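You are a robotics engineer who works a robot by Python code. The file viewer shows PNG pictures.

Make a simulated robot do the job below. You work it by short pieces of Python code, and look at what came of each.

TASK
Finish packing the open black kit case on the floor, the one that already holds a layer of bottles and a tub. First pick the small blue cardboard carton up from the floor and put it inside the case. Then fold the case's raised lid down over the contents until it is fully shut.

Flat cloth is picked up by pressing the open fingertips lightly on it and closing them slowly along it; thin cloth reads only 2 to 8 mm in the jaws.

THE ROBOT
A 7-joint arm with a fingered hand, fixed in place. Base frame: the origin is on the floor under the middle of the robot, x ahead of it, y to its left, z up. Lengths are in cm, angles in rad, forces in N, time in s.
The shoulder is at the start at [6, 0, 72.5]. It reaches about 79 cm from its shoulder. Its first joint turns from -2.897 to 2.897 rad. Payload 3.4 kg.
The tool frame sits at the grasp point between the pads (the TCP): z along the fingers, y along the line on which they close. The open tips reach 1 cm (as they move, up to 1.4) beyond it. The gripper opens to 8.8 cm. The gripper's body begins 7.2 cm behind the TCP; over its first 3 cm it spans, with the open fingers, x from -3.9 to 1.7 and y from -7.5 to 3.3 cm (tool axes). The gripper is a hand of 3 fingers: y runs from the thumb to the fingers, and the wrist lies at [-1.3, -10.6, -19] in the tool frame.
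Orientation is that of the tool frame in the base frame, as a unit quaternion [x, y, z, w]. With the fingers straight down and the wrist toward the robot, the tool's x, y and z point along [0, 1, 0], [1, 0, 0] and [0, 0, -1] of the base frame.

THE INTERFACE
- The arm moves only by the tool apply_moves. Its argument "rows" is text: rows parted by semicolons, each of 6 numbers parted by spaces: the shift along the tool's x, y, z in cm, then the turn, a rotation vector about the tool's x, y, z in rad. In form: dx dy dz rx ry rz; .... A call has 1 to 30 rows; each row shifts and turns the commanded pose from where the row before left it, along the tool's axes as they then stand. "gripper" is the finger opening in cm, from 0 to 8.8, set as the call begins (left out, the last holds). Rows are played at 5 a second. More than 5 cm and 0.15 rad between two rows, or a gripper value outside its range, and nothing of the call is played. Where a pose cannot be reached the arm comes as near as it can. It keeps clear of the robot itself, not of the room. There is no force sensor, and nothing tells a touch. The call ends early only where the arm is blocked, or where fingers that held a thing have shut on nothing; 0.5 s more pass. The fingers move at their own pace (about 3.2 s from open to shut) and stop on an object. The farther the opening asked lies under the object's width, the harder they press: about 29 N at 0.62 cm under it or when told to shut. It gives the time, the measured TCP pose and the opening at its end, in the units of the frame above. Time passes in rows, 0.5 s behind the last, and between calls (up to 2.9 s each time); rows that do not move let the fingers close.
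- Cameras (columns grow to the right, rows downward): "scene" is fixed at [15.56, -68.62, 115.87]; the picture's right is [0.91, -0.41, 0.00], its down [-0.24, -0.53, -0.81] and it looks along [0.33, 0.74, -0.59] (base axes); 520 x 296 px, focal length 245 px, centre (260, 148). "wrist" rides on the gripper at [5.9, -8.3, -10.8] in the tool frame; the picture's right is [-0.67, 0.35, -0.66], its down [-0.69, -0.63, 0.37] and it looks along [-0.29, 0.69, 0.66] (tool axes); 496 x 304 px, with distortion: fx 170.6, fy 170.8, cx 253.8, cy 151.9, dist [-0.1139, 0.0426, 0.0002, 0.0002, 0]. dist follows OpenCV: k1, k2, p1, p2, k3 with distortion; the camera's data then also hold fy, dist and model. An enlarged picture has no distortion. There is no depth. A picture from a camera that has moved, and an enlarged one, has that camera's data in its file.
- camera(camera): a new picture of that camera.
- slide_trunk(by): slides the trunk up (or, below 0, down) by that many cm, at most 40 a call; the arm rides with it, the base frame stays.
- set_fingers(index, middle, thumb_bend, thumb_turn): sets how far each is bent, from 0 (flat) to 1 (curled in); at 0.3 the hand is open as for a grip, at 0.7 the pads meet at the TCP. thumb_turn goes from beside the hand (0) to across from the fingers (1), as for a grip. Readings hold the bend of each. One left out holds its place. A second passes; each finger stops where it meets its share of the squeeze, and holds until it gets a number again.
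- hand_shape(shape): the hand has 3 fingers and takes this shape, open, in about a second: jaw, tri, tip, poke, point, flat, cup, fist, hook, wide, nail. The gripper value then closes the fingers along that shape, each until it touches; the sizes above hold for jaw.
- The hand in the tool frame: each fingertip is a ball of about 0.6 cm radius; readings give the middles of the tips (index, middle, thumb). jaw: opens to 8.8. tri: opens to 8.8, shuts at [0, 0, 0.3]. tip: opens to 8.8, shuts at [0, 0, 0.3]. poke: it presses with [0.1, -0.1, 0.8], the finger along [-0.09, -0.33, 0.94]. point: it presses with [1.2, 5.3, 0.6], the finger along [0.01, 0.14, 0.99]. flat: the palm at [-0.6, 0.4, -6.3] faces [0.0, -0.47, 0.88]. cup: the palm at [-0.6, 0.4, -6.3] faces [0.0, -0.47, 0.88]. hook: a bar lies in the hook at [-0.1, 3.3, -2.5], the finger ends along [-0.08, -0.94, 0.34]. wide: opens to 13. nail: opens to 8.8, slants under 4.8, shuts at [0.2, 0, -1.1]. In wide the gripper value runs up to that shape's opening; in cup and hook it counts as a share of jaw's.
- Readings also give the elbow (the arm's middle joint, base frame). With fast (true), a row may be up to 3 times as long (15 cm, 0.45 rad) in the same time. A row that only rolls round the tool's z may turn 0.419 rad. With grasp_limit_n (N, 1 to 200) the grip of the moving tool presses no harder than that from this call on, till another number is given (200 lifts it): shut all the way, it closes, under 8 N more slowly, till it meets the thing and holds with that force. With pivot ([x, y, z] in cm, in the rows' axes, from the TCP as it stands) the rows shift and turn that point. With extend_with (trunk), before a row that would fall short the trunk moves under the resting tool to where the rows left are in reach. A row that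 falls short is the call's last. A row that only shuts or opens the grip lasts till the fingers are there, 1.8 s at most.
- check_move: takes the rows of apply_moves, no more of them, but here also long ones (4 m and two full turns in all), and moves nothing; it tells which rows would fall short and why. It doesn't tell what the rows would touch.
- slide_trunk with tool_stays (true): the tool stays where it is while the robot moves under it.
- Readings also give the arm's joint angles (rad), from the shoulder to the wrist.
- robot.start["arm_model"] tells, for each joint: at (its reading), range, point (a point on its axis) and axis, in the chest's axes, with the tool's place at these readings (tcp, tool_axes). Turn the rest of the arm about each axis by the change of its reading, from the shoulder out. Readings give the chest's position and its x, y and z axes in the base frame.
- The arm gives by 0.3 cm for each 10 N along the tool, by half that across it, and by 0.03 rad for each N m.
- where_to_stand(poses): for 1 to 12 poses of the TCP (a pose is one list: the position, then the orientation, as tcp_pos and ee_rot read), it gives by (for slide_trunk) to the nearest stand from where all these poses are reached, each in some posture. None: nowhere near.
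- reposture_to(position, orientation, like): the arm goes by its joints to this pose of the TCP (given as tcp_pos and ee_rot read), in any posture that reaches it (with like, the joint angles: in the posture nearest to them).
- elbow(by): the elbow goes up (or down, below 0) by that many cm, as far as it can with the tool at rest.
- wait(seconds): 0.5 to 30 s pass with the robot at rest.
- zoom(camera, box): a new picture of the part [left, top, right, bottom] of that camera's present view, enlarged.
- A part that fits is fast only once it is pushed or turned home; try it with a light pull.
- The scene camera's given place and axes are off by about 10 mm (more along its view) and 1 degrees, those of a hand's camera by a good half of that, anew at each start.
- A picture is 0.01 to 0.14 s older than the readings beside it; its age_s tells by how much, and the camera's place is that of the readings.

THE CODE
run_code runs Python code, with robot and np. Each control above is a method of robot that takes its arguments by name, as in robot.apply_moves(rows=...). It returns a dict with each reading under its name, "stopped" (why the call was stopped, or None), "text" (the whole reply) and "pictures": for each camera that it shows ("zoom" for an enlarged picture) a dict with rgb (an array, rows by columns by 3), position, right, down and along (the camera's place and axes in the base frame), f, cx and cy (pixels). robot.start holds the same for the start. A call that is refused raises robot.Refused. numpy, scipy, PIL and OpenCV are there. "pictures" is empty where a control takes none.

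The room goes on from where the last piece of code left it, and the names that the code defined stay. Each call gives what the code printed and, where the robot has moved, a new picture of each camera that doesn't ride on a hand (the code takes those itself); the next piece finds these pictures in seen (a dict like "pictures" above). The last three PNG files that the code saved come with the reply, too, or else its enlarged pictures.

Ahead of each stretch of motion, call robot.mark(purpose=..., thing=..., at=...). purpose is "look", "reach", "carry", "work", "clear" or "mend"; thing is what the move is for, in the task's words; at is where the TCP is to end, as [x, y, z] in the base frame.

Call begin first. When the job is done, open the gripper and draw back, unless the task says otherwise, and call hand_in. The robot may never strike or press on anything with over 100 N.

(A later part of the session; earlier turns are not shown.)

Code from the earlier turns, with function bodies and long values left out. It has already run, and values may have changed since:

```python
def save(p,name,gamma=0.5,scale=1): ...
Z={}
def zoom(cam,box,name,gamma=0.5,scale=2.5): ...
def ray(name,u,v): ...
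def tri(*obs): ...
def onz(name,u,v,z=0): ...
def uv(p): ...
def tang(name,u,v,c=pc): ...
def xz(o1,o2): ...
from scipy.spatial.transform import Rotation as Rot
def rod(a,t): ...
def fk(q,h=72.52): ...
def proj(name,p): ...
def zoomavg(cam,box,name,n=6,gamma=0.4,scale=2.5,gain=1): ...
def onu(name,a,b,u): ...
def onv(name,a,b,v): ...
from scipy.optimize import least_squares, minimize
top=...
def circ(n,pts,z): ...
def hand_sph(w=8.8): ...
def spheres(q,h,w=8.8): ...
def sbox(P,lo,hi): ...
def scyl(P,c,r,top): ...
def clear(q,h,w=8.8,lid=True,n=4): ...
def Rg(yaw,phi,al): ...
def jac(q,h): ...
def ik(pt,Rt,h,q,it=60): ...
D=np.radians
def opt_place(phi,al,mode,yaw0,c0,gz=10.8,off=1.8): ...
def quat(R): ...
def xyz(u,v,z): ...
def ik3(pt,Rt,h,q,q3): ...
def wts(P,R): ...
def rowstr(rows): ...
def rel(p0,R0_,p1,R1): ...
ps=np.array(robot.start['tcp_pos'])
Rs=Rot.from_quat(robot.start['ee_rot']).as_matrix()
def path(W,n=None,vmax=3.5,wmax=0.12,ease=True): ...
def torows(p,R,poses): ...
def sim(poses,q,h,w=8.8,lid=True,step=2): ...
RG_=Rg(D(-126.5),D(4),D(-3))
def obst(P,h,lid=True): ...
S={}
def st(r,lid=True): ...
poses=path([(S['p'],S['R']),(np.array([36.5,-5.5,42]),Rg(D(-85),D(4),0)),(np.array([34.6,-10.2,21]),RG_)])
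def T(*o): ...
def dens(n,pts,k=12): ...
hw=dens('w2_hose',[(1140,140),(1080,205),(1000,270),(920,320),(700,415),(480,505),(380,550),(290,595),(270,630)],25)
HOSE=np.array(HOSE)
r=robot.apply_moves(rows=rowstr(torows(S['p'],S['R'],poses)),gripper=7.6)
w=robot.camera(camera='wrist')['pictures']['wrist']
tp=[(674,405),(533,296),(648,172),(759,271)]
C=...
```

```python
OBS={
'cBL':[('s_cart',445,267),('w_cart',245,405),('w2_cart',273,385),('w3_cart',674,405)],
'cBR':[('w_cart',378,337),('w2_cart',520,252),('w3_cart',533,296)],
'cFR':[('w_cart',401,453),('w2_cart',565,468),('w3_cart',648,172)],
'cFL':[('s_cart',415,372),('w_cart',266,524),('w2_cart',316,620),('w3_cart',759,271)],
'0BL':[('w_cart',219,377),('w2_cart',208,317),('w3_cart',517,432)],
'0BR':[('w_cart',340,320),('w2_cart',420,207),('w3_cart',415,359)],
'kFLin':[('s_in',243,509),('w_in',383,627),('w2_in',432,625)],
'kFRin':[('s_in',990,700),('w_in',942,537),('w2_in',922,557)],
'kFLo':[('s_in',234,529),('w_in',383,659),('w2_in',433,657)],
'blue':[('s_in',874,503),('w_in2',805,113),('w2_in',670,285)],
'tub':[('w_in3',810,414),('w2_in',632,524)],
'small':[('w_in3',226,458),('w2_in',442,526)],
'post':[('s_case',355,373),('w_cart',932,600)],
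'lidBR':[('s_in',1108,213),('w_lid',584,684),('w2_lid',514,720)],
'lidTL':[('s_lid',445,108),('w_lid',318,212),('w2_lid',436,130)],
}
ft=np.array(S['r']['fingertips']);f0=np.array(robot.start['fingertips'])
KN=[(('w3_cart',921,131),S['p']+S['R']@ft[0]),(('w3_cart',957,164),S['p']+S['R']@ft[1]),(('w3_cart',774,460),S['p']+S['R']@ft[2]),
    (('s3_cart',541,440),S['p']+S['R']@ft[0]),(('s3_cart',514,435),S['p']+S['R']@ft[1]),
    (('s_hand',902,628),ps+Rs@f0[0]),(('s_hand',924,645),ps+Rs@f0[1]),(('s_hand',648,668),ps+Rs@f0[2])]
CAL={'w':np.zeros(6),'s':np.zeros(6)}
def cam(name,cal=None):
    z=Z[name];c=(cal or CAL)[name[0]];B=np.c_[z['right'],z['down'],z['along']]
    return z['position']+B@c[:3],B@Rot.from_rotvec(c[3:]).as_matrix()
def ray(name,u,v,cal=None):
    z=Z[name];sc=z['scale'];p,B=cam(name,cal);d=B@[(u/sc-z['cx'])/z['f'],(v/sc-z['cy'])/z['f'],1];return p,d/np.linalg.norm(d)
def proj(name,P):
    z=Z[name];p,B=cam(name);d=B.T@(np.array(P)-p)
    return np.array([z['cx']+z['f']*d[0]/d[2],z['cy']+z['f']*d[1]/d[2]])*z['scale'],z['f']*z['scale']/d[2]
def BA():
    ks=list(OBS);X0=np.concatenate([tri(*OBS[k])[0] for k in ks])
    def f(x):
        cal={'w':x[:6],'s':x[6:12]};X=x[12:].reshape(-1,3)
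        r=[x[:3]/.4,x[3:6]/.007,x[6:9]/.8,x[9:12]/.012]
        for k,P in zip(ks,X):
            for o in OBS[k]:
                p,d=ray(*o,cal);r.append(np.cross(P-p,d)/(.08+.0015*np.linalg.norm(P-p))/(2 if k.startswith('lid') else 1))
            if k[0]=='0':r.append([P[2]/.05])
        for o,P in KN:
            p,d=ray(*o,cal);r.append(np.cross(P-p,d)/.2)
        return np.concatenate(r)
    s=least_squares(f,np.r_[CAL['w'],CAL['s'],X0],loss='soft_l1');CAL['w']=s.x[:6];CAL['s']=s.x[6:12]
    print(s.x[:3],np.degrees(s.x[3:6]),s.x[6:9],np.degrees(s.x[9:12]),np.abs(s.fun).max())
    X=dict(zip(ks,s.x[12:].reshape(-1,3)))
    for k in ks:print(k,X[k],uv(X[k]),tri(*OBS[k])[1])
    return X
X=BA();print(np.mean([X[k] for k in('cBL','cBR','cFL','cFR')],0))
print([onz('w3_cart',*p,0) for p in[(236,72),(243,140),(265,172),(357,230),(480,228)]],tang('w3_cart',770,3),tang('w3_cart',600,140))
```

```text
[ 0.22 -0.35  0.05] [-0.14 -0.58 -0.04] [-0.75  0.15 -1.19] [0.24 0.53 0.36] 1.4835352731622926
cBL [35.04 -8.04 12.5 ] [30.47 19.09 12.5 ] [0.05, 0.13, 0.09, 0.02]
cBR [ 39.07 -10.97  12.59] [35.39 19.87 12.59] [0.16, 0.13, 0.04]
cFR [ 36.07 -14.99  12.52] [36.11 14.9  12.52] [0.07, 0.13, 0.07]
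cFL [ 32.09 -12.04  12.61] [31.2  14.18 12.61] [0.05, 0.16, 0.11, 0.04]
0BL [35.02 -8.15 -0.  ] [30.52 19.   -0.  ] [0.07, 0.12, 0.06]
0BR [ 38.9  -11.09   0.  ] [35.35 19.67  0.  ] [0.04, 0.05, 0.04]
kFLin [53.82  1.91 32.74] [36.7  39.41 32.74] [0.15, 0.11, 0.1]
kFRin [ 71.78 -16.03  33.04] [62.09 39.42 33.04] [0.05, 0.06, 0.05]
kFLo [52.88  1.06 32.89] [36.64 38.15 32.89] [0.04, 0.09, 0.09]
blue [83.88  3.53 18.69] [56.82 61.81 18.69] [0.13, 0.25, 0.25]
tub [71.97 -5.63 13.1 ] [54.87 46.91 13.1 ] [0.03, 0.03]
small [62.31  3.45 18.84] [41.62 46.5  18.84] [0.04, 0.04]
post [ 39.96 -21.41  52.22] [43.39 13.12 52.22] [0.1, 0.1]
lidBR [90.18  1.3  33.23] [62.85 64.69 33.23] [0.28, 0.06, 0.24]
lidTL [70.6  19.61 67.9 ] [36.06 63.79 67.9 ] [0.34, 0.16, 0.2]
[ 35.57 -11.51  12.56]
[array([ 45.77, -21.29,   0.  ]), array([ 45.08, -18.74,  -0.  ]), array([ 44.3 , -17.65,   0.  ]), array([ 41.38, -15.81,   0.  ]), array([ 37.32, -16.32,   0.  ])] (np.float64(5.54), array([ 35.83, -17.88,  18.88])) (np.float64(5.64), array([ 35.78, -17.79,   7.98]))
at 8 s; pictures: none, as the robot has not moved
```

```python
G=np.array([35.45,-11.4,10.9])
poses=path([(S['p'],S['R']),(np.array([35.3,-11.25,15.5]),RG_),(G,RG_)],vmax=2)
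rows=torows(S['p'],S['R'],poses)
sim(poses,S['q'],S['h'],7.6)
t=robot.check_move(rows=rowstr(rows))['text'];print(t)
if t.startswith('every'):
    st(robot.apply_moves(rows=rowstr(rows)))
    zoomavg('wrist',[120,90,380,290],'w4',3,0.5)
    zoomavg('scene',[200,220,310,296],'s4',3,0.5)
```

```text
0 [ 34.74 -10.27  20.54] [ 0.22  0.88  0.2   1.93 -0.83  1.04  2.82] 0.01 [(3.1, 'post', 9), (5.7, 'base', 8), (7.6, 'cF', 21)]
2 [ 35.12 -10.96  17.75] [ 0.22  0.98  0.18  1.86 -0.86  1.    2.84] 0.0 [(2.3, 'post', 9), (5.5, 'base', 10), (6.6, 'cF', 37)]
4 [ 35.36 -11.31  14.36] [ 0.2   1.1   0.16  1.78 -0.88  0.97  2.86] 0.0 [(1.9, 'post', 9), (5.7, 'base', 10), (6.2, 'cF', 37)]
6 [ 35.45 -11.4   11.48] [ 0.19  1.2   0.14  1.7  -0.9   0.95  2.87] 0.0 [(1.8, 'post', 9), (5.8, 'base', 10), (6.1, 'cF', 37)]
7 [ 35.45 -11.4   10.9 ] [ 0.19  1.22  0.14  1.68 -0.9   0.95  2.87] 0.01 [(1.8, 'post', 9), (5.8, 'base', 10), (6.1, 'cF', 37)]
every row is in reach
fingertips at the last pose, as now bent (base frame): [[33.3, -15.1, 10.7], [32.1, -14.4, 10.8], [38.1, -7.7, 10.3]]
clock: 9.9
tcp_pos: [35.38, -11.33, 10.79]
ee_rot: [0.949, -0.313, -0.042, 0.014]
width: 7.6
shape: jaw
bend: [0.36, 0.36, 0.35, 0.98]
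fingertips: [[0.52, 4.33, 0.28], [-0.9, 4.43, 0.32], [0.01, -4.46, 0.25]]
joint angles: [0.187, 1.229, 0.134, 1.677, -0.892, 0.946, 2.869]
elbow: [31.34, -4.35, 58.56]
joints allow a turn about the tool's z of: [1.745, -0.698]
trunk travel left (down, up): [-0.1, 58.9]
chest position: [0.06, 0.06, 52.79]
chest axes: [[1.0, 0.0, 0.0], [0.0, 1.0, -0.0004], [0.0, 0.0004, 1.0]]
uv [33.03 17.01 10.79] clear [(1.8, 'post', 9), (5.7, 'base', 10), (6.1, 'cF', 37), (6.1, 'cL', 37)] fk err [-0.01 -0.04 -0.01]
at 10 s; pictures: scene, w4.png, s4.png
```

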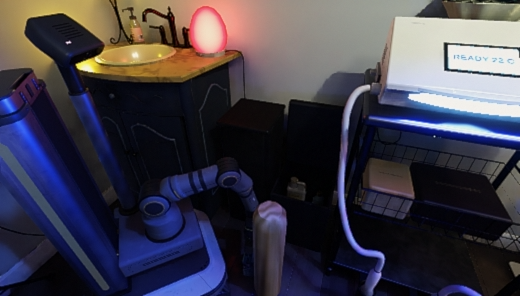

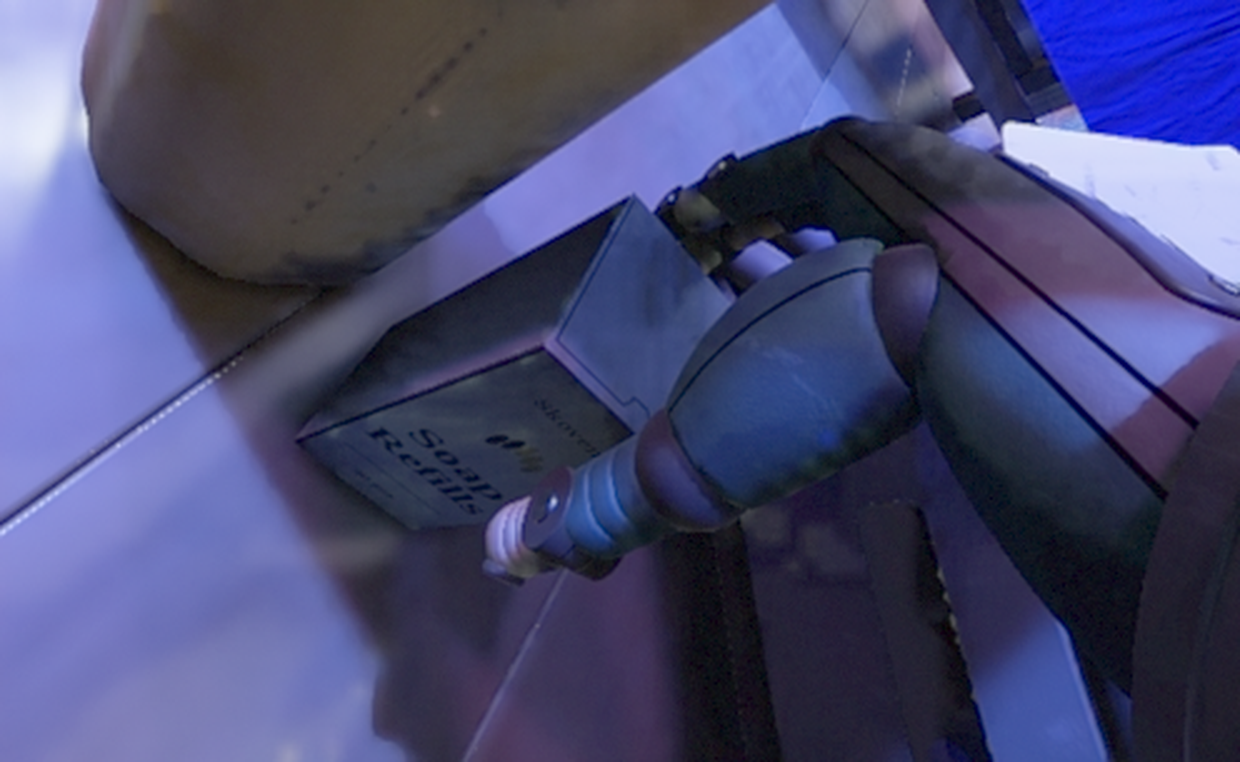

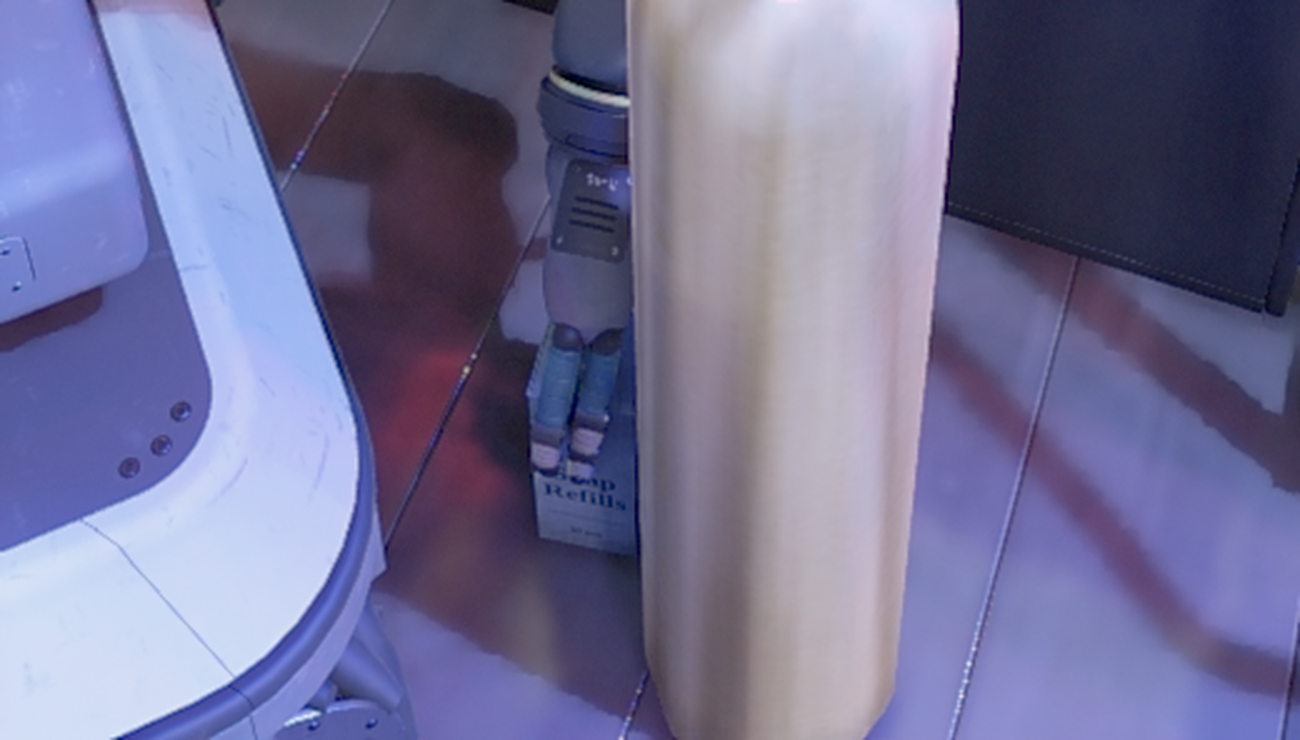

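```python
OBS['cBR'].append(('w4',545,344));OBS['cFR'].append(('w4',634,194));OBS['0BR'].append(('w4',297,440));OBS['0BL'].append(('w4',411,530))
X=BA();cc=np.mean([X[k] for k in('cBL','cBR','cFL','cFR')],0);o=S['R'].T@(cc-[0,0,1.8]-S['p']);print(cc,o)
if abs(o[0])<.7 and abs(o[1])<.6:
    st(robot.apply_moves(rows='0 0 0 0 0 0',gripper=0,grasp_limit_n=18))
    zoomavg('wrist',[120,90,380,290],'w5',3,0.5)
    zoomavg('scene',[200,220,310,296],'s5',3,0.5)
```

```text
[ 0.27 -0.37 -0.01] [-0.09 -0.62 -0.08] [-0.7   0.18 -1.2 ] [0.26 0.5  0.34] 1.5576433075281806
cBL [35.03 -8.04 12.51] [30.46 19.09 12.51] [0.06, 0.14, 0.09, 0.03]
cBR [ 39.03 -11.04  12.32] [35.41 19.79 12.32] [0.19, 0.13, 0.05, 0.05]
cFR [ 36.01 -15.05  12.3 ] [36.11 14.82 12.3 ] [0.07, 0.16, 0.06, 0.07]
cFL [ 32.08 -12.05  12.63] [31.2  14.17 12.63] [0.06, 0.18, 0.11, 0.05]
0BL [35.08 -8.1  -0.  ] [30.53 19.07 -0.  ] [0.05, 0.17, 0.02, 0.12]
0BR [ 38.95 -11.05  -0.  ] [35.35 19.73 -0.  ] [0.05, 0.08, 0.06, 0.09]
kFLin [53.82  1.95 32.72] [36.68 39.44 32.72] [0.15, 0.11, 0.11]
kFRin [ 71.82 -15.99  33.03] [62.09 39.47 33.03] [0.07, 0.05, 0.05]
kFLo [52.89  1.09 32.88] [36.62 38.17 32.88] [0.04, 0.1, 0.09]
blue [83.92  3.61 18.65] [56.79 61.89 18.65] [0.14, 0.25, 0.26]
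tub [71.93 -5.55 13.2 ] [54.79 46.94 13.2 ] [0.04, 0.04]
small [62.27  3.51 18.95] [41.55 46.51 18.95] [0.04, 0.04]
post [ 39.97 -21.42  52.23] [43.41 13.11 52.23] [0.09, 0.09]
lidBR [90.23  1.38 33.21] [62.83 64.78 33.21] [0.27, 0.06, 0.22]
lidTL [70.6  19.67 67.94] [36.01 63.83 67.94] [0.37, 0.16, 0.23]
[ 35.54 -11.55  12.44] [0.27 0.07 0.14]
clock: 11.9
tcp_pos: [35.38, -11.33, 10.8]
ee_rot: [0.949, -0.313, -0.042, 0.014]
width: 4.1
shape: jaw
bend: [0.52, 0.52, 0.52, 1.0]
fingertips: [[0.43, 2.57, 0.27], [-0.92, 2.58, 0.25], [-0.03, -3.03, 0.29]]
joint angles: [0.187, 1.227, 0.134, 1.679, -0.892, 0.944, 2.869]
elbow: [31.34, -4.35, 58.56]
joints allow a turn about the tool's z of: [1.745, -0.698]
trunk travel left (down, up): [-0.1, 58.9]
chest position: [0.06, 0.06, 52.79]
chest axes: [[1.0, 0.0, 0.0], [0.0, 1.0, -0.0004], [0.0, 0.0004, 1.0]]
uv [33.03 17.01 10.8 ] clear [(2.0, 'post', 9), (6.1, 'cF', 37), (6.1, 'cL', 37), (6.2, 'base', 10)] fk err [ 0.01 -0.02  0.01]
at 12 s; pictures: scene, w5.png, s5.png
```

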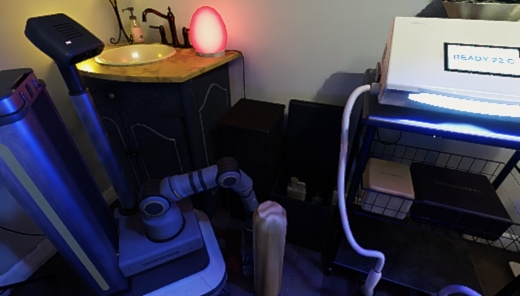

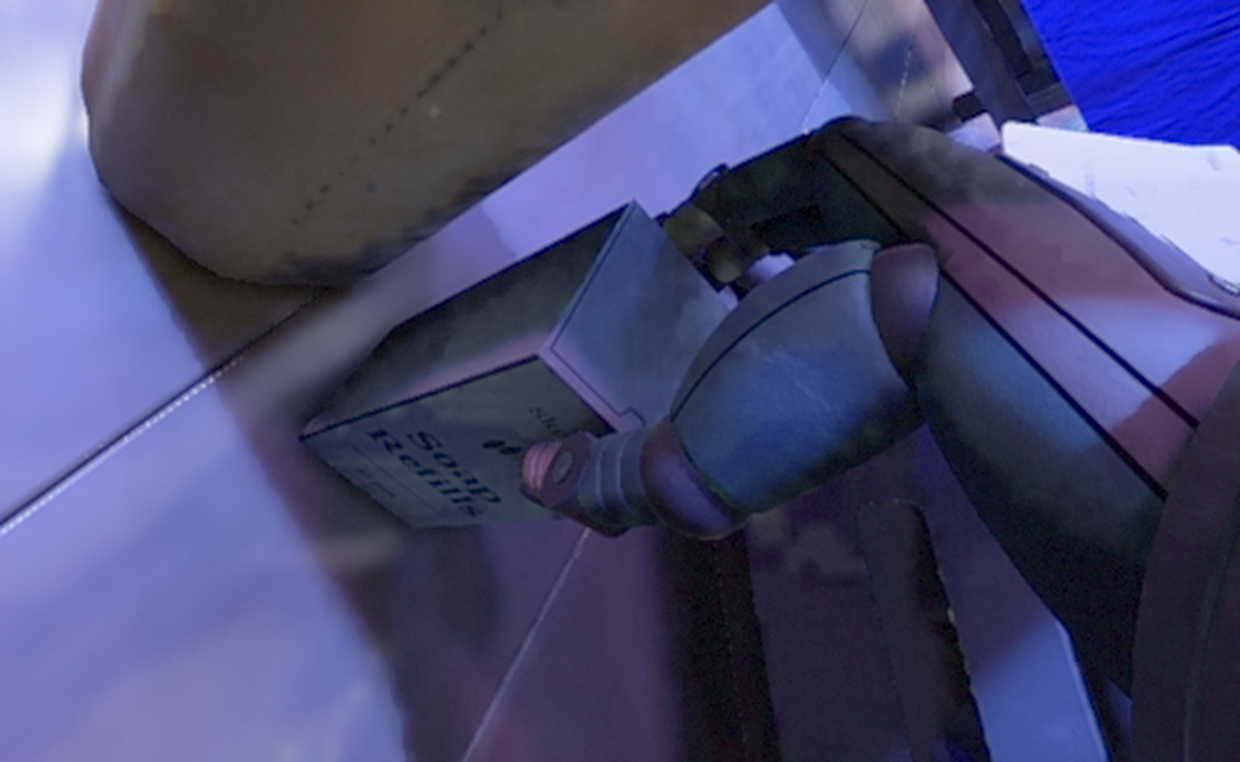

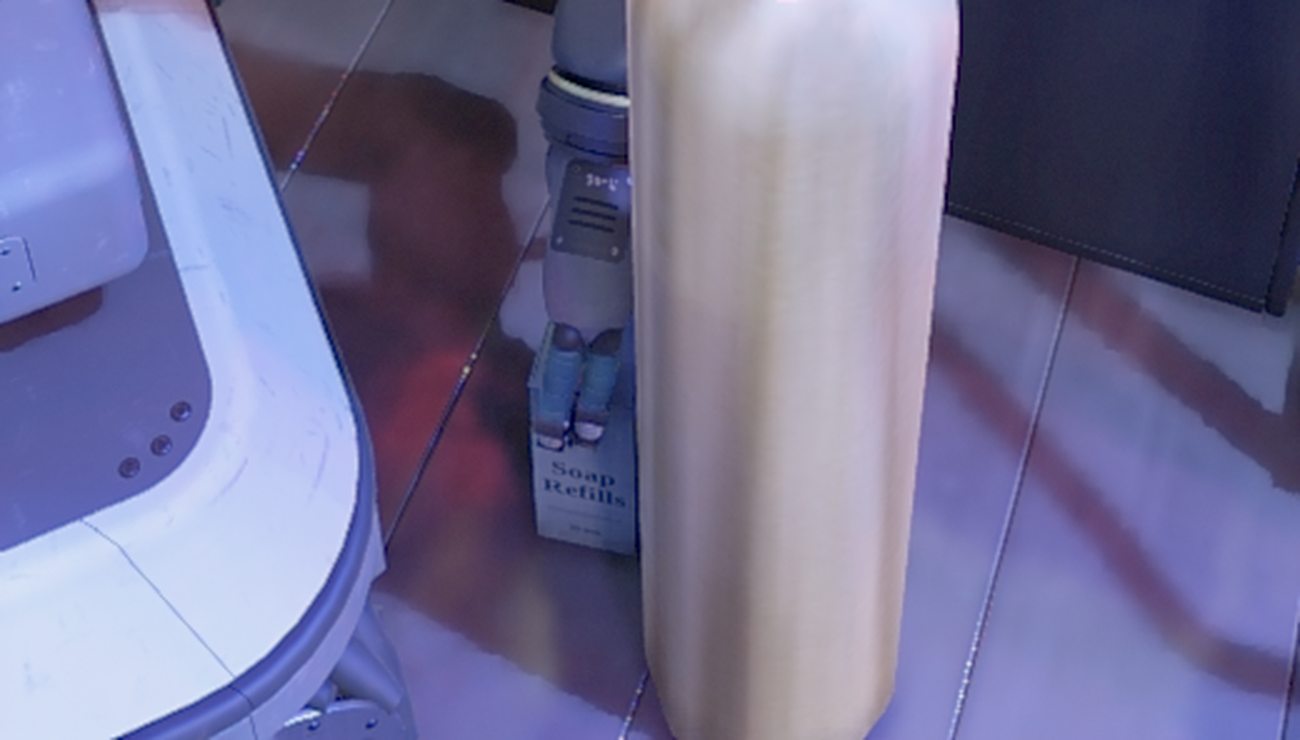

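```python
_obst2=obst
def obst(P,h,lid=True):
    O=_obst2(P,h,lid);O['hose']=np.linalg.norm(P[:,None]-HOSE[None],axis=2).min(1)-1.6;return O
Rgr=S['R'].copy();pgr=S['p'].copy()
a=np.array([np.cos(D(53.3)),np.sin(D(53.3)),0]);b=np.array([-a[1],a[0],0])
CART=np.array([Rgr.T@(np.array([35.55,-11.55,z])+2.5*(i*a+j*b)-pgr) for z in(0,6,12.5) for i,j in((1,1),(1,-1),(-1,-1),(-1,1))])
def simc(poses,q,h,w=5,step=2):
    for i,(p,R) in enumerate(poses):
        q,e=ik(p,R,h,q);O=obst(CART@R.T+p,h);O.pop('floor')
        if i%step==0 or i==len(poses)-1:print(i,p,q,round(e,2),clear(q,h,w,True,3),min((round(float(d.min()),1),k) for k,d in O.items()))
    return q
def Ry(y):return Rg(D(y),D(4),D(-3))
W=[(S['p'],S['R']),(np.array([35.,-9.8,20]),Ry(-124)),(np.array([39,-7,38]),Ry(-85)),(np.array([48,-8.5,49]),Ry(-45)),(np.array([60,-8.5,49.5]),Ry(-24)),(xyz(53.8,47,47),Ry(-22))]
poses=path(W,n=30);rows=torows(S['p'],S['R'],poses);print(len(rows),np.linalg.norm(rows[:,:3],axis=1).max(),np.linalg.norm(rows[:,3:],axis=1).max())
q=simc(poses,S['q'],S['h'])
print(robot.check_move(rows=rowstr(rows))['text'])
simc(path([W[-1],(xyz(54.3,47.6,22),Ry(-22))]),q,S['h'])
```

```text
30 2.933114062003181 0.09022725598456052
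0 [ 35.29 -11.18  11.69] [ 0.18  1.19  0.14  1.71 -0.89  0.95  2.87] 0.0 [(2.1, 'post', 9), (6.0, 'base', 10), (6.2, 'cF', 37)] (1.9, 'post')
2 [ 35.04 -10.45  16.06] [ 0.19  1.03  0.16  1.84 -0.88  0.98  2.86] 0.0 [(2.7, 'post', 9), (5.8, 'base', 10), (6.3, 'cF', 37)] (2.6, 'post')
4 [35.02 -9.61 21.14] [ 0.19  0.85  0.2   1.97 -0.86  1.02  2.8 ] 0.0 [(3.2, 'post', 9), (6.5, 'cF', 21), (6.5, 'cL', 21)] (3.3, 'post')
6 [35.6  -8.65 26.3 ] [ 0.18  0.65  0.25  2.09 -0.9   1.06  2.69] 0.0 [(3.2, 'post', 9), (6.0, 'cF', 21), (6.0, 'cL', 21)] (4.0, 'post')
8 [36.75 -7.72 31.36] [ 0.18  0.47  0.31  2.16 -0.91  1.09  2.53] 0.0 [(3.3, 'post', 9), (6.6, 'bin', 21), (8.8, 'cF', 20)] (4.9, 'post')
10 [38.19 -7.1  35.89] [ 0.2   0.31  0.36  2.18 -0.91  1.1   2.33] 0.0 [(3.7, 'post', 9), (5.3, 'bin', 21), (12.4, 'cF', 20)] (5.9, 'post')
12 [39.7  -7.06 39.66] [ 0.23  0.19  0.38  2.19 -0.92  1.06  2.11] 0.0 [(3.4, 'post', 10), (4.8, 'bin', 21), (14.2, 'cab', 35)] (5.8, 'post')
14 [41.55 -7.48 43.39] [ 0.27  0.08  0.38  2.17 -0.9   1.    1.86] 0.0 [(3.0, 'post', 10), (4.8, 'bin', 21), (14.4, 'cab', 28)] (4.9, 'post')
16 [43.85 -8.05 46.62] [ 0.3   0.02  0.37  2.11 -0.87  0.91  1.6 ] 0.0 [(3.5, 'post', 10), (4.8, 'bin', 21), (14.2, 'cab', 28)] (4.7, 'post')
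18 [46.67 -8.45 48.66] [ 0.33  0.03  0.34  2.03 -0.83  0.81  1.35] 0.0 [(4.7, 'bin', 21), (5.4, 'post', 10), (14.5, 'cab', 28)] (5.8, 'post')
20 [50.48 -8.5  49.2 ] [ 0.35  0.11  0.34  1.92 -0.8   0.72  1.15] 0.0 [(3.8, 'bin', 21), (8.9, 'post', 12), (15.3, 'cab', 28)] (6.9, 'cF')
22 [56.12 -8.5  49.44] [ 0.37  0.29  0.36  1.7  -0.76  0.68  0.93] 0.0 [(1.8, 'bin', 21), (11.6, 'post', 17), (14.6, 'hose', 10)] (5.0, 'cF')
24 [61.53 -8.41 49.44] [ 0.38  0.49  0.39  1.44 -0.73  0.7   0.74] 0.0 [(2.7, 'bin', 21), (11.3, 'trol2', 10), (14.2, 'hose', 14)] (4.9, 'cF')
26 [66.48 -7.06 48.56] [ 0.29  0.7   0.39  1.14 -0.76  0.79  0.71] 0.0 [(4.3, 'bin', 38), (8.7, 'trol2', 10), (13.9, 'cF', 0)] (4.1, 'cF')
28 [70.49 -5.21 47.29] [ 0.18  0.93  0.39  0.8  -0.78  0.9   0.64] 0.01 [(3.8, 'bin', 35), (7.2, 'trol2', 10), (12.7, 'lid', 20)] (4.9, 'cF')
29 [71.28 -4.81 47.  ] [ 0.16  0.99  0.4   0.7  -0.78  0.92  0.62] 0.0 [(3.5, 'bin', 35), (7.0, 'trol2', 10), (11.8, 'lid', 20)] (5.5, 'cF')
every row is in reach
fingertips at the last pose, as now bent (base frame): [[73.9, -5.3, 46.9], [73.3, -6.6, 47.0], [68.5, -3.7, 46.6]]
0 [71.31 -4.81 45.96] [ 0.16  0.99  0.39  0.73 -0.78  0.9   0.64] 0.0 [(3.3, 'bin', 35), (6.9, 'trol2', 10), (11.8, 'lid', 20)] (5.1, 'cF')
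2 [71.47 -4.79 40.75] [ 0.16  1.03  0.35  0.82 -0.82  0.78  0.73] 0.0 [(3.3, 'bin', 34), (6.8, 'trol2', 10), (7.7, 'cR', 6)] (4.7, 'cR')
4 [71.67 -4.77 34.5 ] [ 0.14  1.13  0.29  0.84 -0.87  0.67  0.82] 0.0 [(3.2, 'bin', 34), (4.0, 'cR', 6), (6.2, 'cF', 0)] (4.6, 'cR')
6 [71.86 -4.76 28.25] [ 0.11  1.27  0.24  0.78 -0.91  0.59  0.89] 0.0 [(2.5, 'cR', 10), (3.1, 'bin', 34), (4.5, 'cF', 17)] (4.5, 'cR')
8 [72.02 -4.74 23.04] [ 0.09  1.44  0.23  0.63 -0.92  0.56  0.9 ] 0.0 [(2.4, 'cF', 18), (2.4, 'cR', 10), (2.9, 'bin', 34)] (1.0, 'tub')
9 [72.05 -4.74 22.  ] [ 0.08  1.48  0.23  0.58 -0.91  0.56  0.89] 0.0 [(2.1, 'cF', 18), (2.4, 'cR', 10), (2.9, 'bin', 34)] (-0.0, 'tub')
at 12 s; pictures: scene
```

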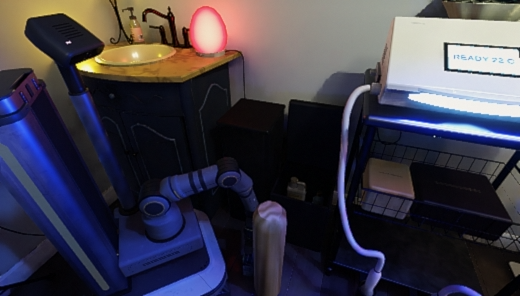

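```python
robot.mark(purpose='carry',thing='small blue cardboard carton',at=[72.0,-4.8,22.5])
poses=path([(S['p'],S['R']),(np.array([35.,-9.6,21]),Ry(-123))],vmax=2.5)
st(robot.apply_moves(rows=rowstr(torows(S['p'],S['R'],poses))))
zoomavg('wrist',[120,90,380,290],'w6',3,0.5)
```

```text
clock: 13.8
tcp_pos: [35.05, -9.62, 21.01]
ee_rot: [0.959, -0.281, -0.042, 0.014]
width: 4.05
shape: jaw
bend: [0.52, 0.52, 0.52, 1.0]
fingertips: [[0.47, 2.56, 0.35], [-0.92, 2.58, 0.25], [-0.03, -3.03, 0.29]]
joint angles: [0.192, 0.857, 0.202, 1.957, -0.845, 1.028, 2.8]
elbow: [27.73, -3.47, 67.46]
joints allow a turn about the tool's z of: [2.094, -1.571]
trunk travel left (down, up): [-0.1, 58.9]
chest position: [0.06, 0.06, 52.81]
chest axes: [[1.0, 0.0, 0.0001], [0.0, 1.0, -0.0004], [-0.0001, 0.0004, 1.0]]
uv [31.59 17.98 21.01] clear [(3.3, 'post', 9), (6.6, 'cF', 21), (6.6, 'cL', 21), (7.2, 'base', 10)] fk err [-0.06  0.02  0.02]
at 14 s; pictures: scene, w6.png
```

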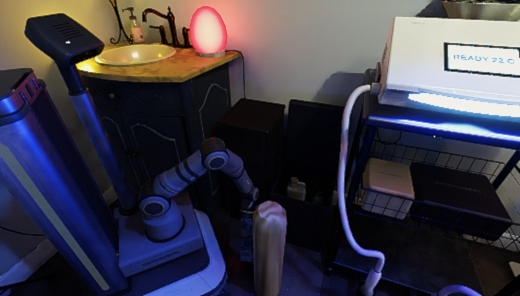

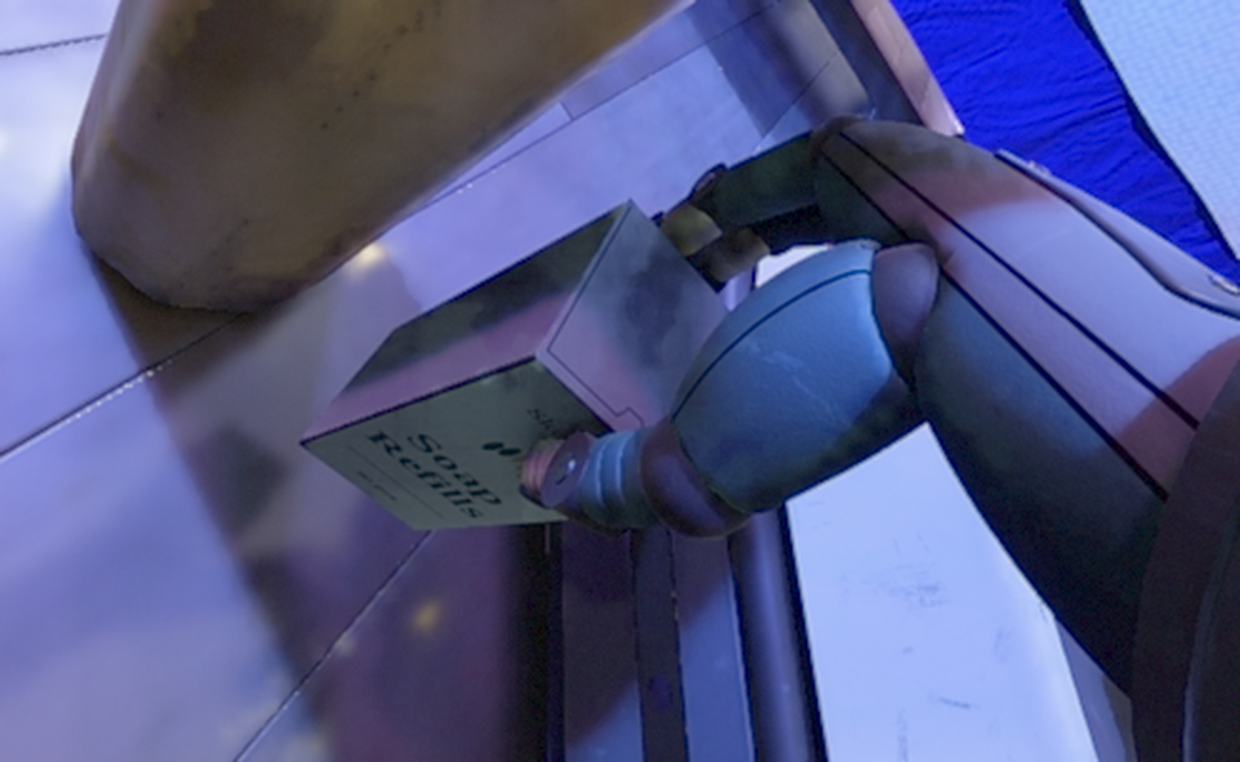

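```python
def minclear(poses,q,h,w=5,lid=True,cart=False):
    m=(99,)
    for i,(p,R) in enumerate(poses):
        q,e=ik(p,R,h,q);m=min(m,clear(q,h,w,lid,1)[0]+(i,))
        if e>.1:print('ik',i,e)
        if cart:
            O=obst(CART@R.T+p,h);m=min(m,min((round(float(d.min()),1),k,-1,i) for k,d in O.items()))
    return m
W=[(S['p'],S['R']),(np.array([39,-6.6,38]),Ry(-85)),(np.array([49,-9,49]),Ry(-45)),(np.array([59,-10.5,49.5]),Ry(-26)),(xyz(53.5,46.6,47),Ry(-22))]
poses=path(W,n=26);rows=torows(S['p'],S['R'],poses)
m=minclear(poses,S['q'],S['h'],cart=True);t=robot.check_move(rows=rowstr(rows))['text'];print(m,t)
if m[0]>2.5 and t.startswith('every'):
    st(robot.apply_moves(rows=rowstr(rows)))
    w=robot.camera(camera='wrist')['pictures']['wrist'];save(w,'w.png',0.5,3)
    zoomavg('wrist',[20,130,260,304],'w7',8,0.5,gain=2)
    zoomavg('scene',[230,100,370,230],'s7',4,0.5,gain=1.5)
```

```text
(3.3, 'post', 9, 0) every row is in reach
fingertips at the last pose, as now bent (base frame): [[73.3, -5.4, 46.9], [72.8, -6.7, 47.1], [67.9, -3.8, 46.7]]
clock: 20.2
tcp_pos: [70.74, -4.74, 47.2]
ee_rot: [0.828, 0.559, -0.014, 0.043]
width: 3.96
shape: jaw
bend: [0.52, 0.52, 0.55, 1.0]
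fingertips: [[0.48, 2.53, 0.35], [-0.92, 2.58, 0.25], [0.0, -2.95, 0.22]]
joint angles: [0.169, 0.939, 0.389, 0.778, -0.775, 0.901, 0.642]
elbow: [29.07, -2.62, 65.89]
joints allow a turn about the tool's z of: [0.349, -0.698]
trunk travel left (down, up): [-0.1, 58.9]
chest position: [-0.17, -0.06, 52.73]
chest axes: [[1.0, 0.0, -0.0002], [0.0, 1.0, -0.0005], [0.0002, 0.0005, 1.0]]
uv [53.37 46.67 47.2 ] clear [(3.4, 'bin', 35), (7.6, 'trol2', 10), (12.2, 'lid', 20), (13.8, 'post', 27)] fk err [-0.04 -0.04 -0.03]
at 20 s; pictures: scene, w.png, w7.png, s7.png
```

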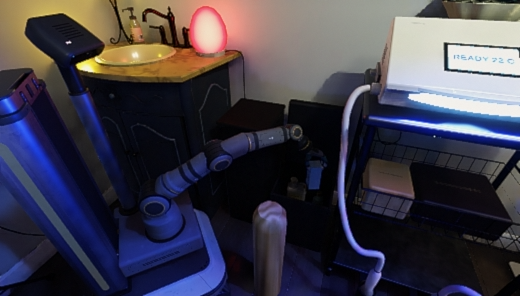

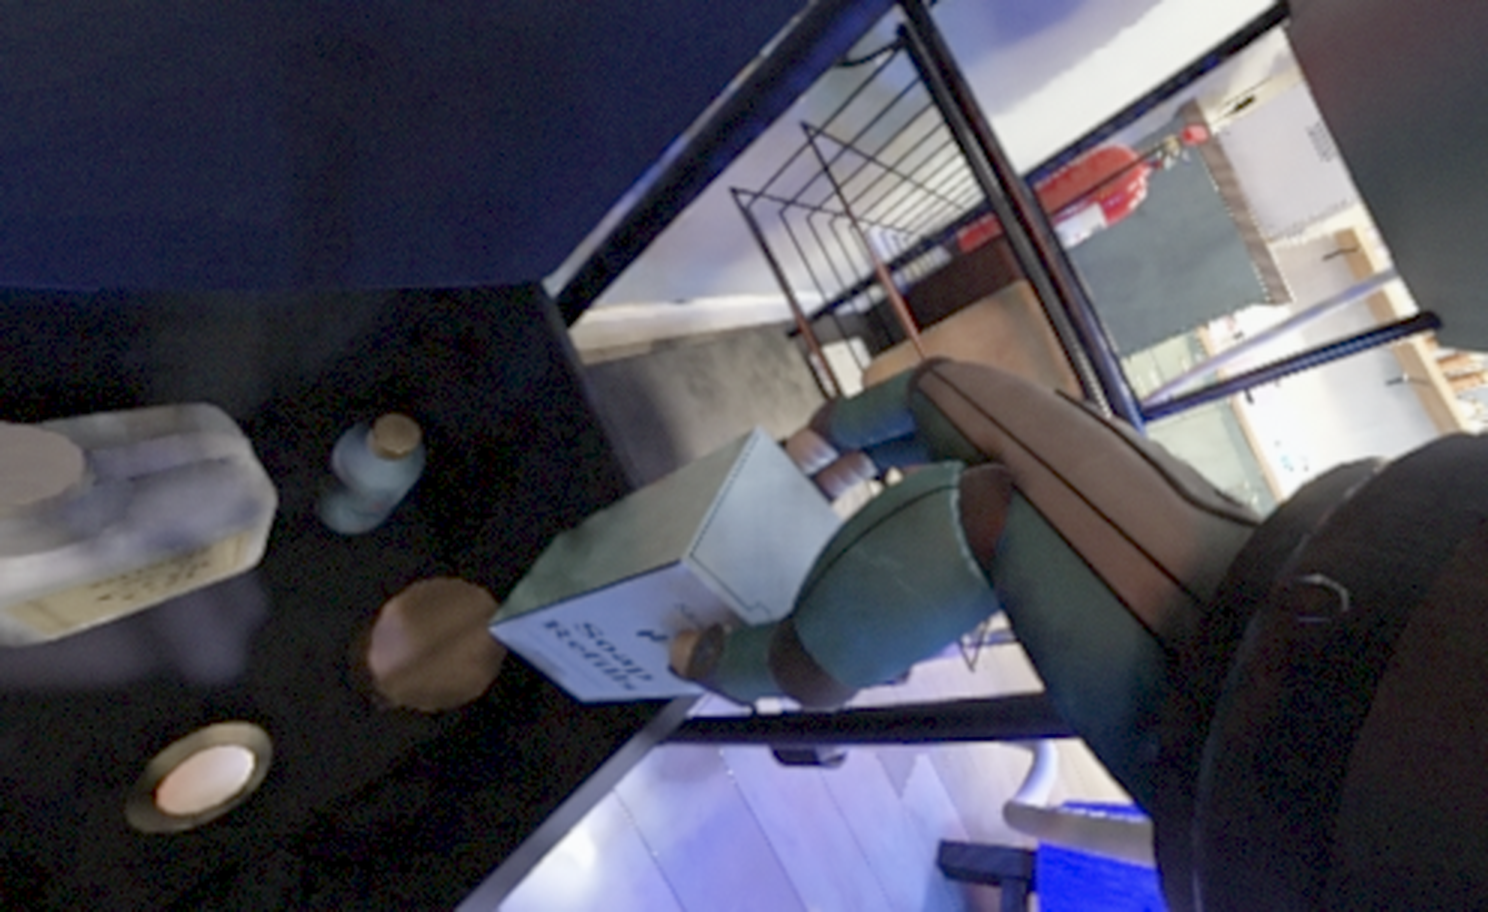

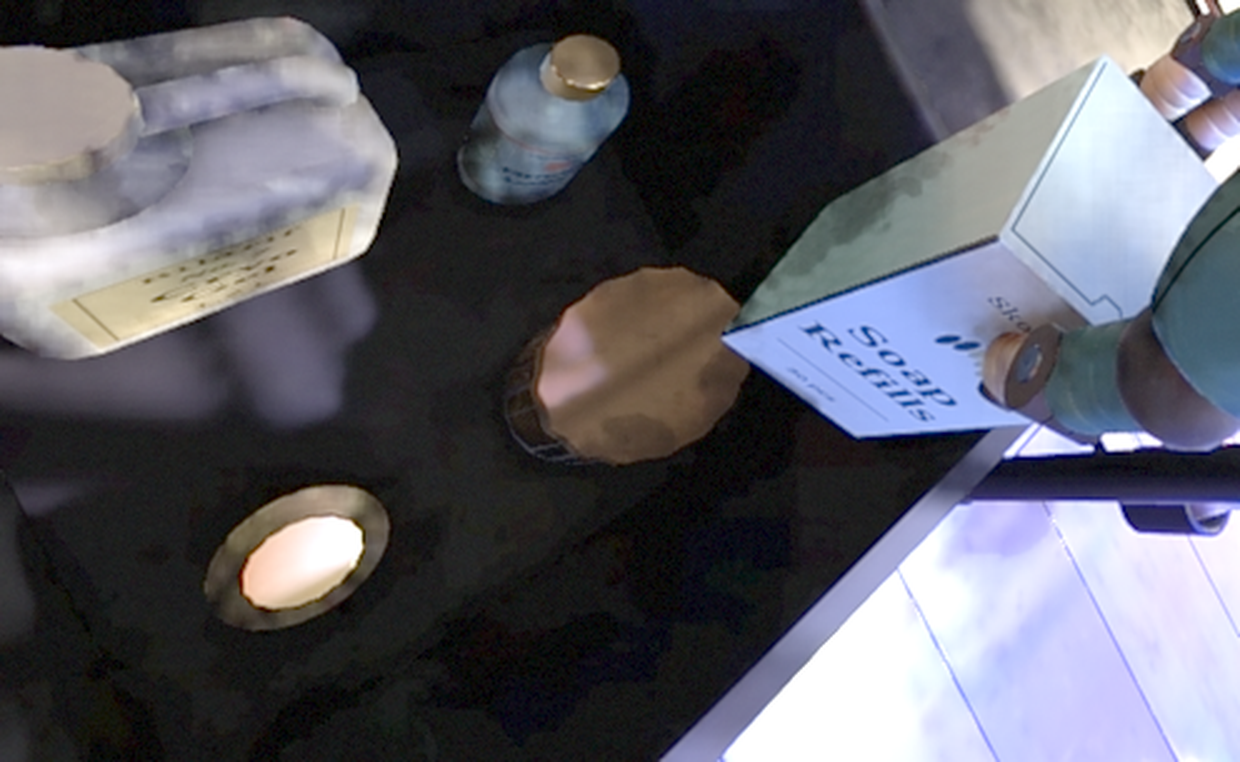

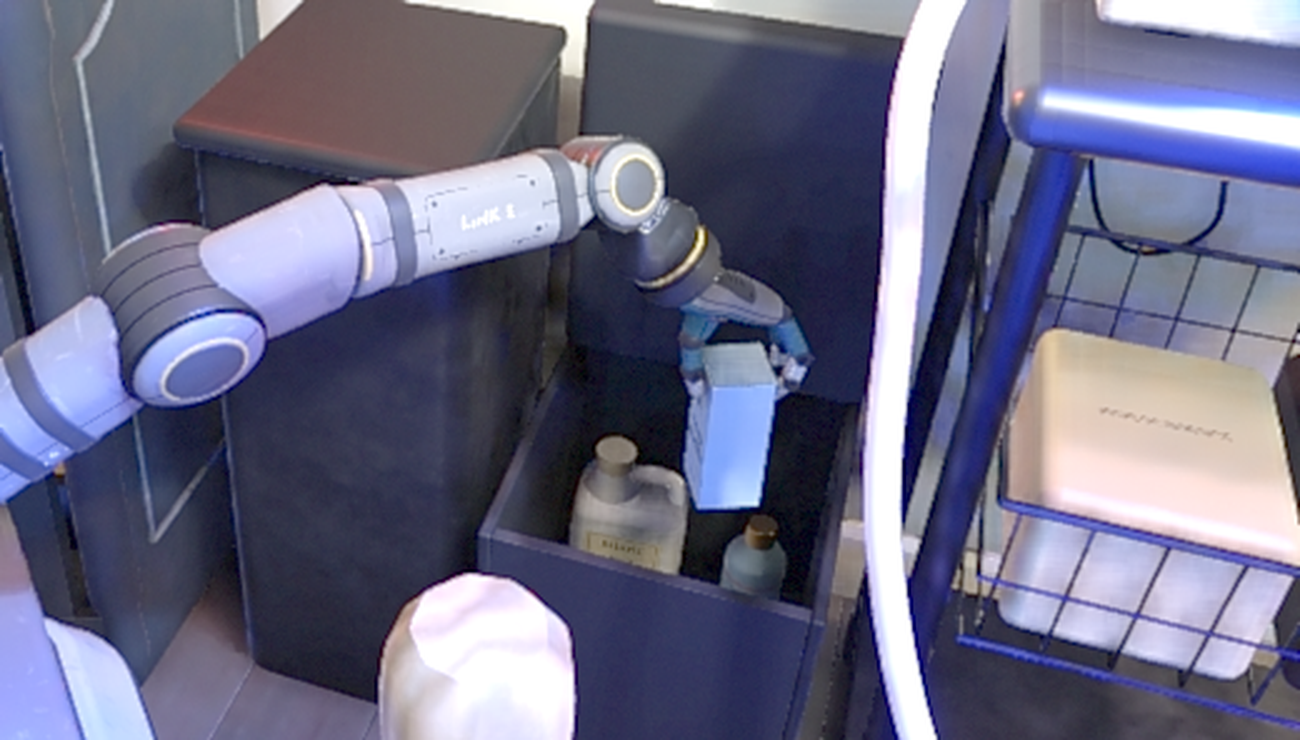

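```python
top7=[(537,390),(543,352),(567,312),(602,283),(643,267),(683,266),(718,280),(741,305),(749,374),(730,412),(699,440),(660,459),(617,463),(578,452),(549,425)]
for z in(10,11,12,13):print(z,circ('w7',top7,z),circ('w_in3',top,z))
c7=circ('w7',top7,12)[0];px=proj('w7',xyz(c7[0],c7[1],12))[0]
OBS['tub'].append(('w7',*px));OBS['small'].append(('w7',304,561));OBS['blue'].append(('w7',585,63))
OBS['h1']=[('w7',1001,240),('s7',704,346)];OBS['h2']=[('w7',1105,56),('s7',762,342)]
X=BA()
for z in(11,12,13):print(z,circ('w7',top7,z),circ('w_in3',top,z))
for z in(32.5,33,33.5):print(z,'front in',uv(onz('w7',660,760,z)),uv(onz('w7',990,433,z)),'out',uv(onz('w7',723,758,z)),'right out',uv(onz('w7',942,138,z)))
def pnp(name,pts,p,R,Hh=12.5):
    # model corners in the carton frame (tool-like axes)
    Mo={'cBR':[2.5,-2.5,0],'cFR':[2.5,2.5,0],'0BR':[2.5,-2.5,Hh],'0BL':[-2.5,-2.5,Hh],'0FR':[2.5,2.5,Hh]}
    def f(x):return np.concatenate([proj(name,p+R@(x[:3]+Rot.from_rotvec(x[3:]).apply(Mo[k])))[0]-v for k,v in pts.items()])
    s=least_squares(f,np.array([0,0,-1.7,0,0,0.]));return s.x[:3],np.degrees(s.x[3:]),s.x[:3]+Rot.from_rotvec(s.x[3:]).apply([0,0,Hh]),np.abs(s.fun).max()
print('floor',pnp('w4',{'cBR':(545,344),'cFR':(634,194),'0BR':(297,440),'0BL':(411,530),'0FR':(390,329)},pgr,Rgr))
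print('now',pnp('w7',{'cBR':(1001,240),'cFR':(1105,56),'0BR':(721,335),'0BL':(856,438),'0FR':(827,204)},S['p'],S['R']))
zoomavg('wrist',[120,90,380,290],'w7b',3,0.5)
zoomavg('wrist',[60,40,260,170],'w7c',10,0.5,gain=4)
```

```text
10 (array([56.27, 46.94,  5.25]), np.float64(0.052534372723512135)) (array([56.13, 47.55,  5.11]), np.float64(0.08448926678254054))
11 (array([55.99, 46.99,  5.14]), np.float64(0.05142740399832224)) (array([55.76, 47.39,  5.06]), np.float64(0.08357761043822709))
12 (array([55.71, 47.05,  5.03]), np.float64(0.05032043527248309)) (array([55.4 , 47.22,  5.  ]), np.float64(0.08266595406211241))
13 (array([55.43, 47.1 ,  4.92]), np.float64(0.04921346655439596)) (array([55.03, 47.06,  4.95]), np.float64(0.08175429774313159))
[ 0.23 -0.43 -0.06] [-0.23 -0.45  0.03] [-0.8   0.18 -1.2 ] [0.26 0.57 0.36] 1.4968961952119957
cBL [35.04 -8.05 12.5 ] [30.47 19.08 12.5 ] [0.05, 0.13, 0.09, 0.02]
cBR [ 39.04 -11.08  12.3 ] [35.44 19.77 12.3 ] [0.18, 0.12, 0.05, 0.04]
cFR [ 36.   -15.09  12.3 ] [36.13 14.78 12.3 ] [0.06, 0.14, 0.05, 0.07]
cFL [ 32.08 -12.06  12.63] [31.21 14.16 12.63] [0.06, 0.17, 0.1, 0.05]
0BL [35.09 -8.12 -0.  ] [30.56 19.07 -0.  ] [0.02, 0.17, 0.03, 0.14]
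0BR [ 38.96 -11.09  -0.  ] [35.39 19.71 -0.  ] [0.07, 0.08, 0.07, 0.1]
kFLin [53.86  1.89 32.75] [36.74 39.42 32.75] [0.18, 0.12, 0.1]
kFRin [ 71.76 -16.11  33.15] [62.13 39.35 33.15] [0.09, 0.08, 0.06]
kFLo [52.91  1.04 32.9 ] [36.68 38.15 32.9 ] [0.06, 0.1, 0.08]
blue [83.97  3.52 18.72] [56.89 61.87 18.72] [0.21, 0.21, 0.29, 0.08]
tub [72.69 -6.08 11.71] [55.7  47.1  11.71] [0.16, 0.04, 0.18]
small [63.38  3.2  15.87] [42.55 47.08 15.87] [0.14, 0.11, 0.05]
post [ 39.91 -21.44  52.26] [43.38 13.06 52.26] [0.11, 0.11]
lidBR [90.17  1.19 33.39] [62.92 64.6  33.39] [0.22, 0.04, 0.21]
lidTL [70.63 19.59 68.  ] [36.09 63.8  68.  ] [0.41, 0.19, 0.23]
h1 [69.39 -1.41 48.94] [50.06 48.07 48.94] [0.1, 0.1]
h2 [73.77 -3.06 49.18] [54.33 50.   49.18] [0.0, 0.0]
11 (array([56.03, 46.99,  5.15]), np.float64(0.051632395273888854)) (array([55.95, 47.3 ,  5.06]), np.float64(0.08505746388291069))
12 (array([55.75, 47.05,  5.04]), np.float64(0.05052160590480259)) (array([55.58, 47.14,  5.01]), np.float64(0.08412998779172831))
13 (array([55.47, 47.1 ,  4.93]), np.float64(0.049410816549941394)) (array([55.21, 46.98,  4.95]), np.float64(0.08320251172168458))
32.5 front in [46.13 39.11 32.5 ] [58.71 39.05 32.5 ] out [47.21 37.88 32.5 ] right out [63.26 50.58 32.5 ]
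33 front in [46.07 39.32 33.  ] [58.4  39.25 33.  ] out [47.13 38.12 33.  ] right out [62.85 50.56 33.  ]
33.5 front in [46.01 39.53 33.5 ] [58.08 39.46 33.5 ] out [47.04 38.35 33.5 ] right out [62.45 50.54 33.5 ]
floor (array([ 0.11,  0.27, -1.35]), array([3.5 , 4.01, 0.8 ]), array([ 0.99, -0.49, 11.09]), np.float64(2.7788554482261816))
now (array([-0.12,  0.25, -1.54]), array([ 2.36,  3.92, -0.47]), array([ 0.74, -0.27, 10.92]), np.float64(3.37204895957575))
at 20 s; pictures: w7b.png, w7c.png
```

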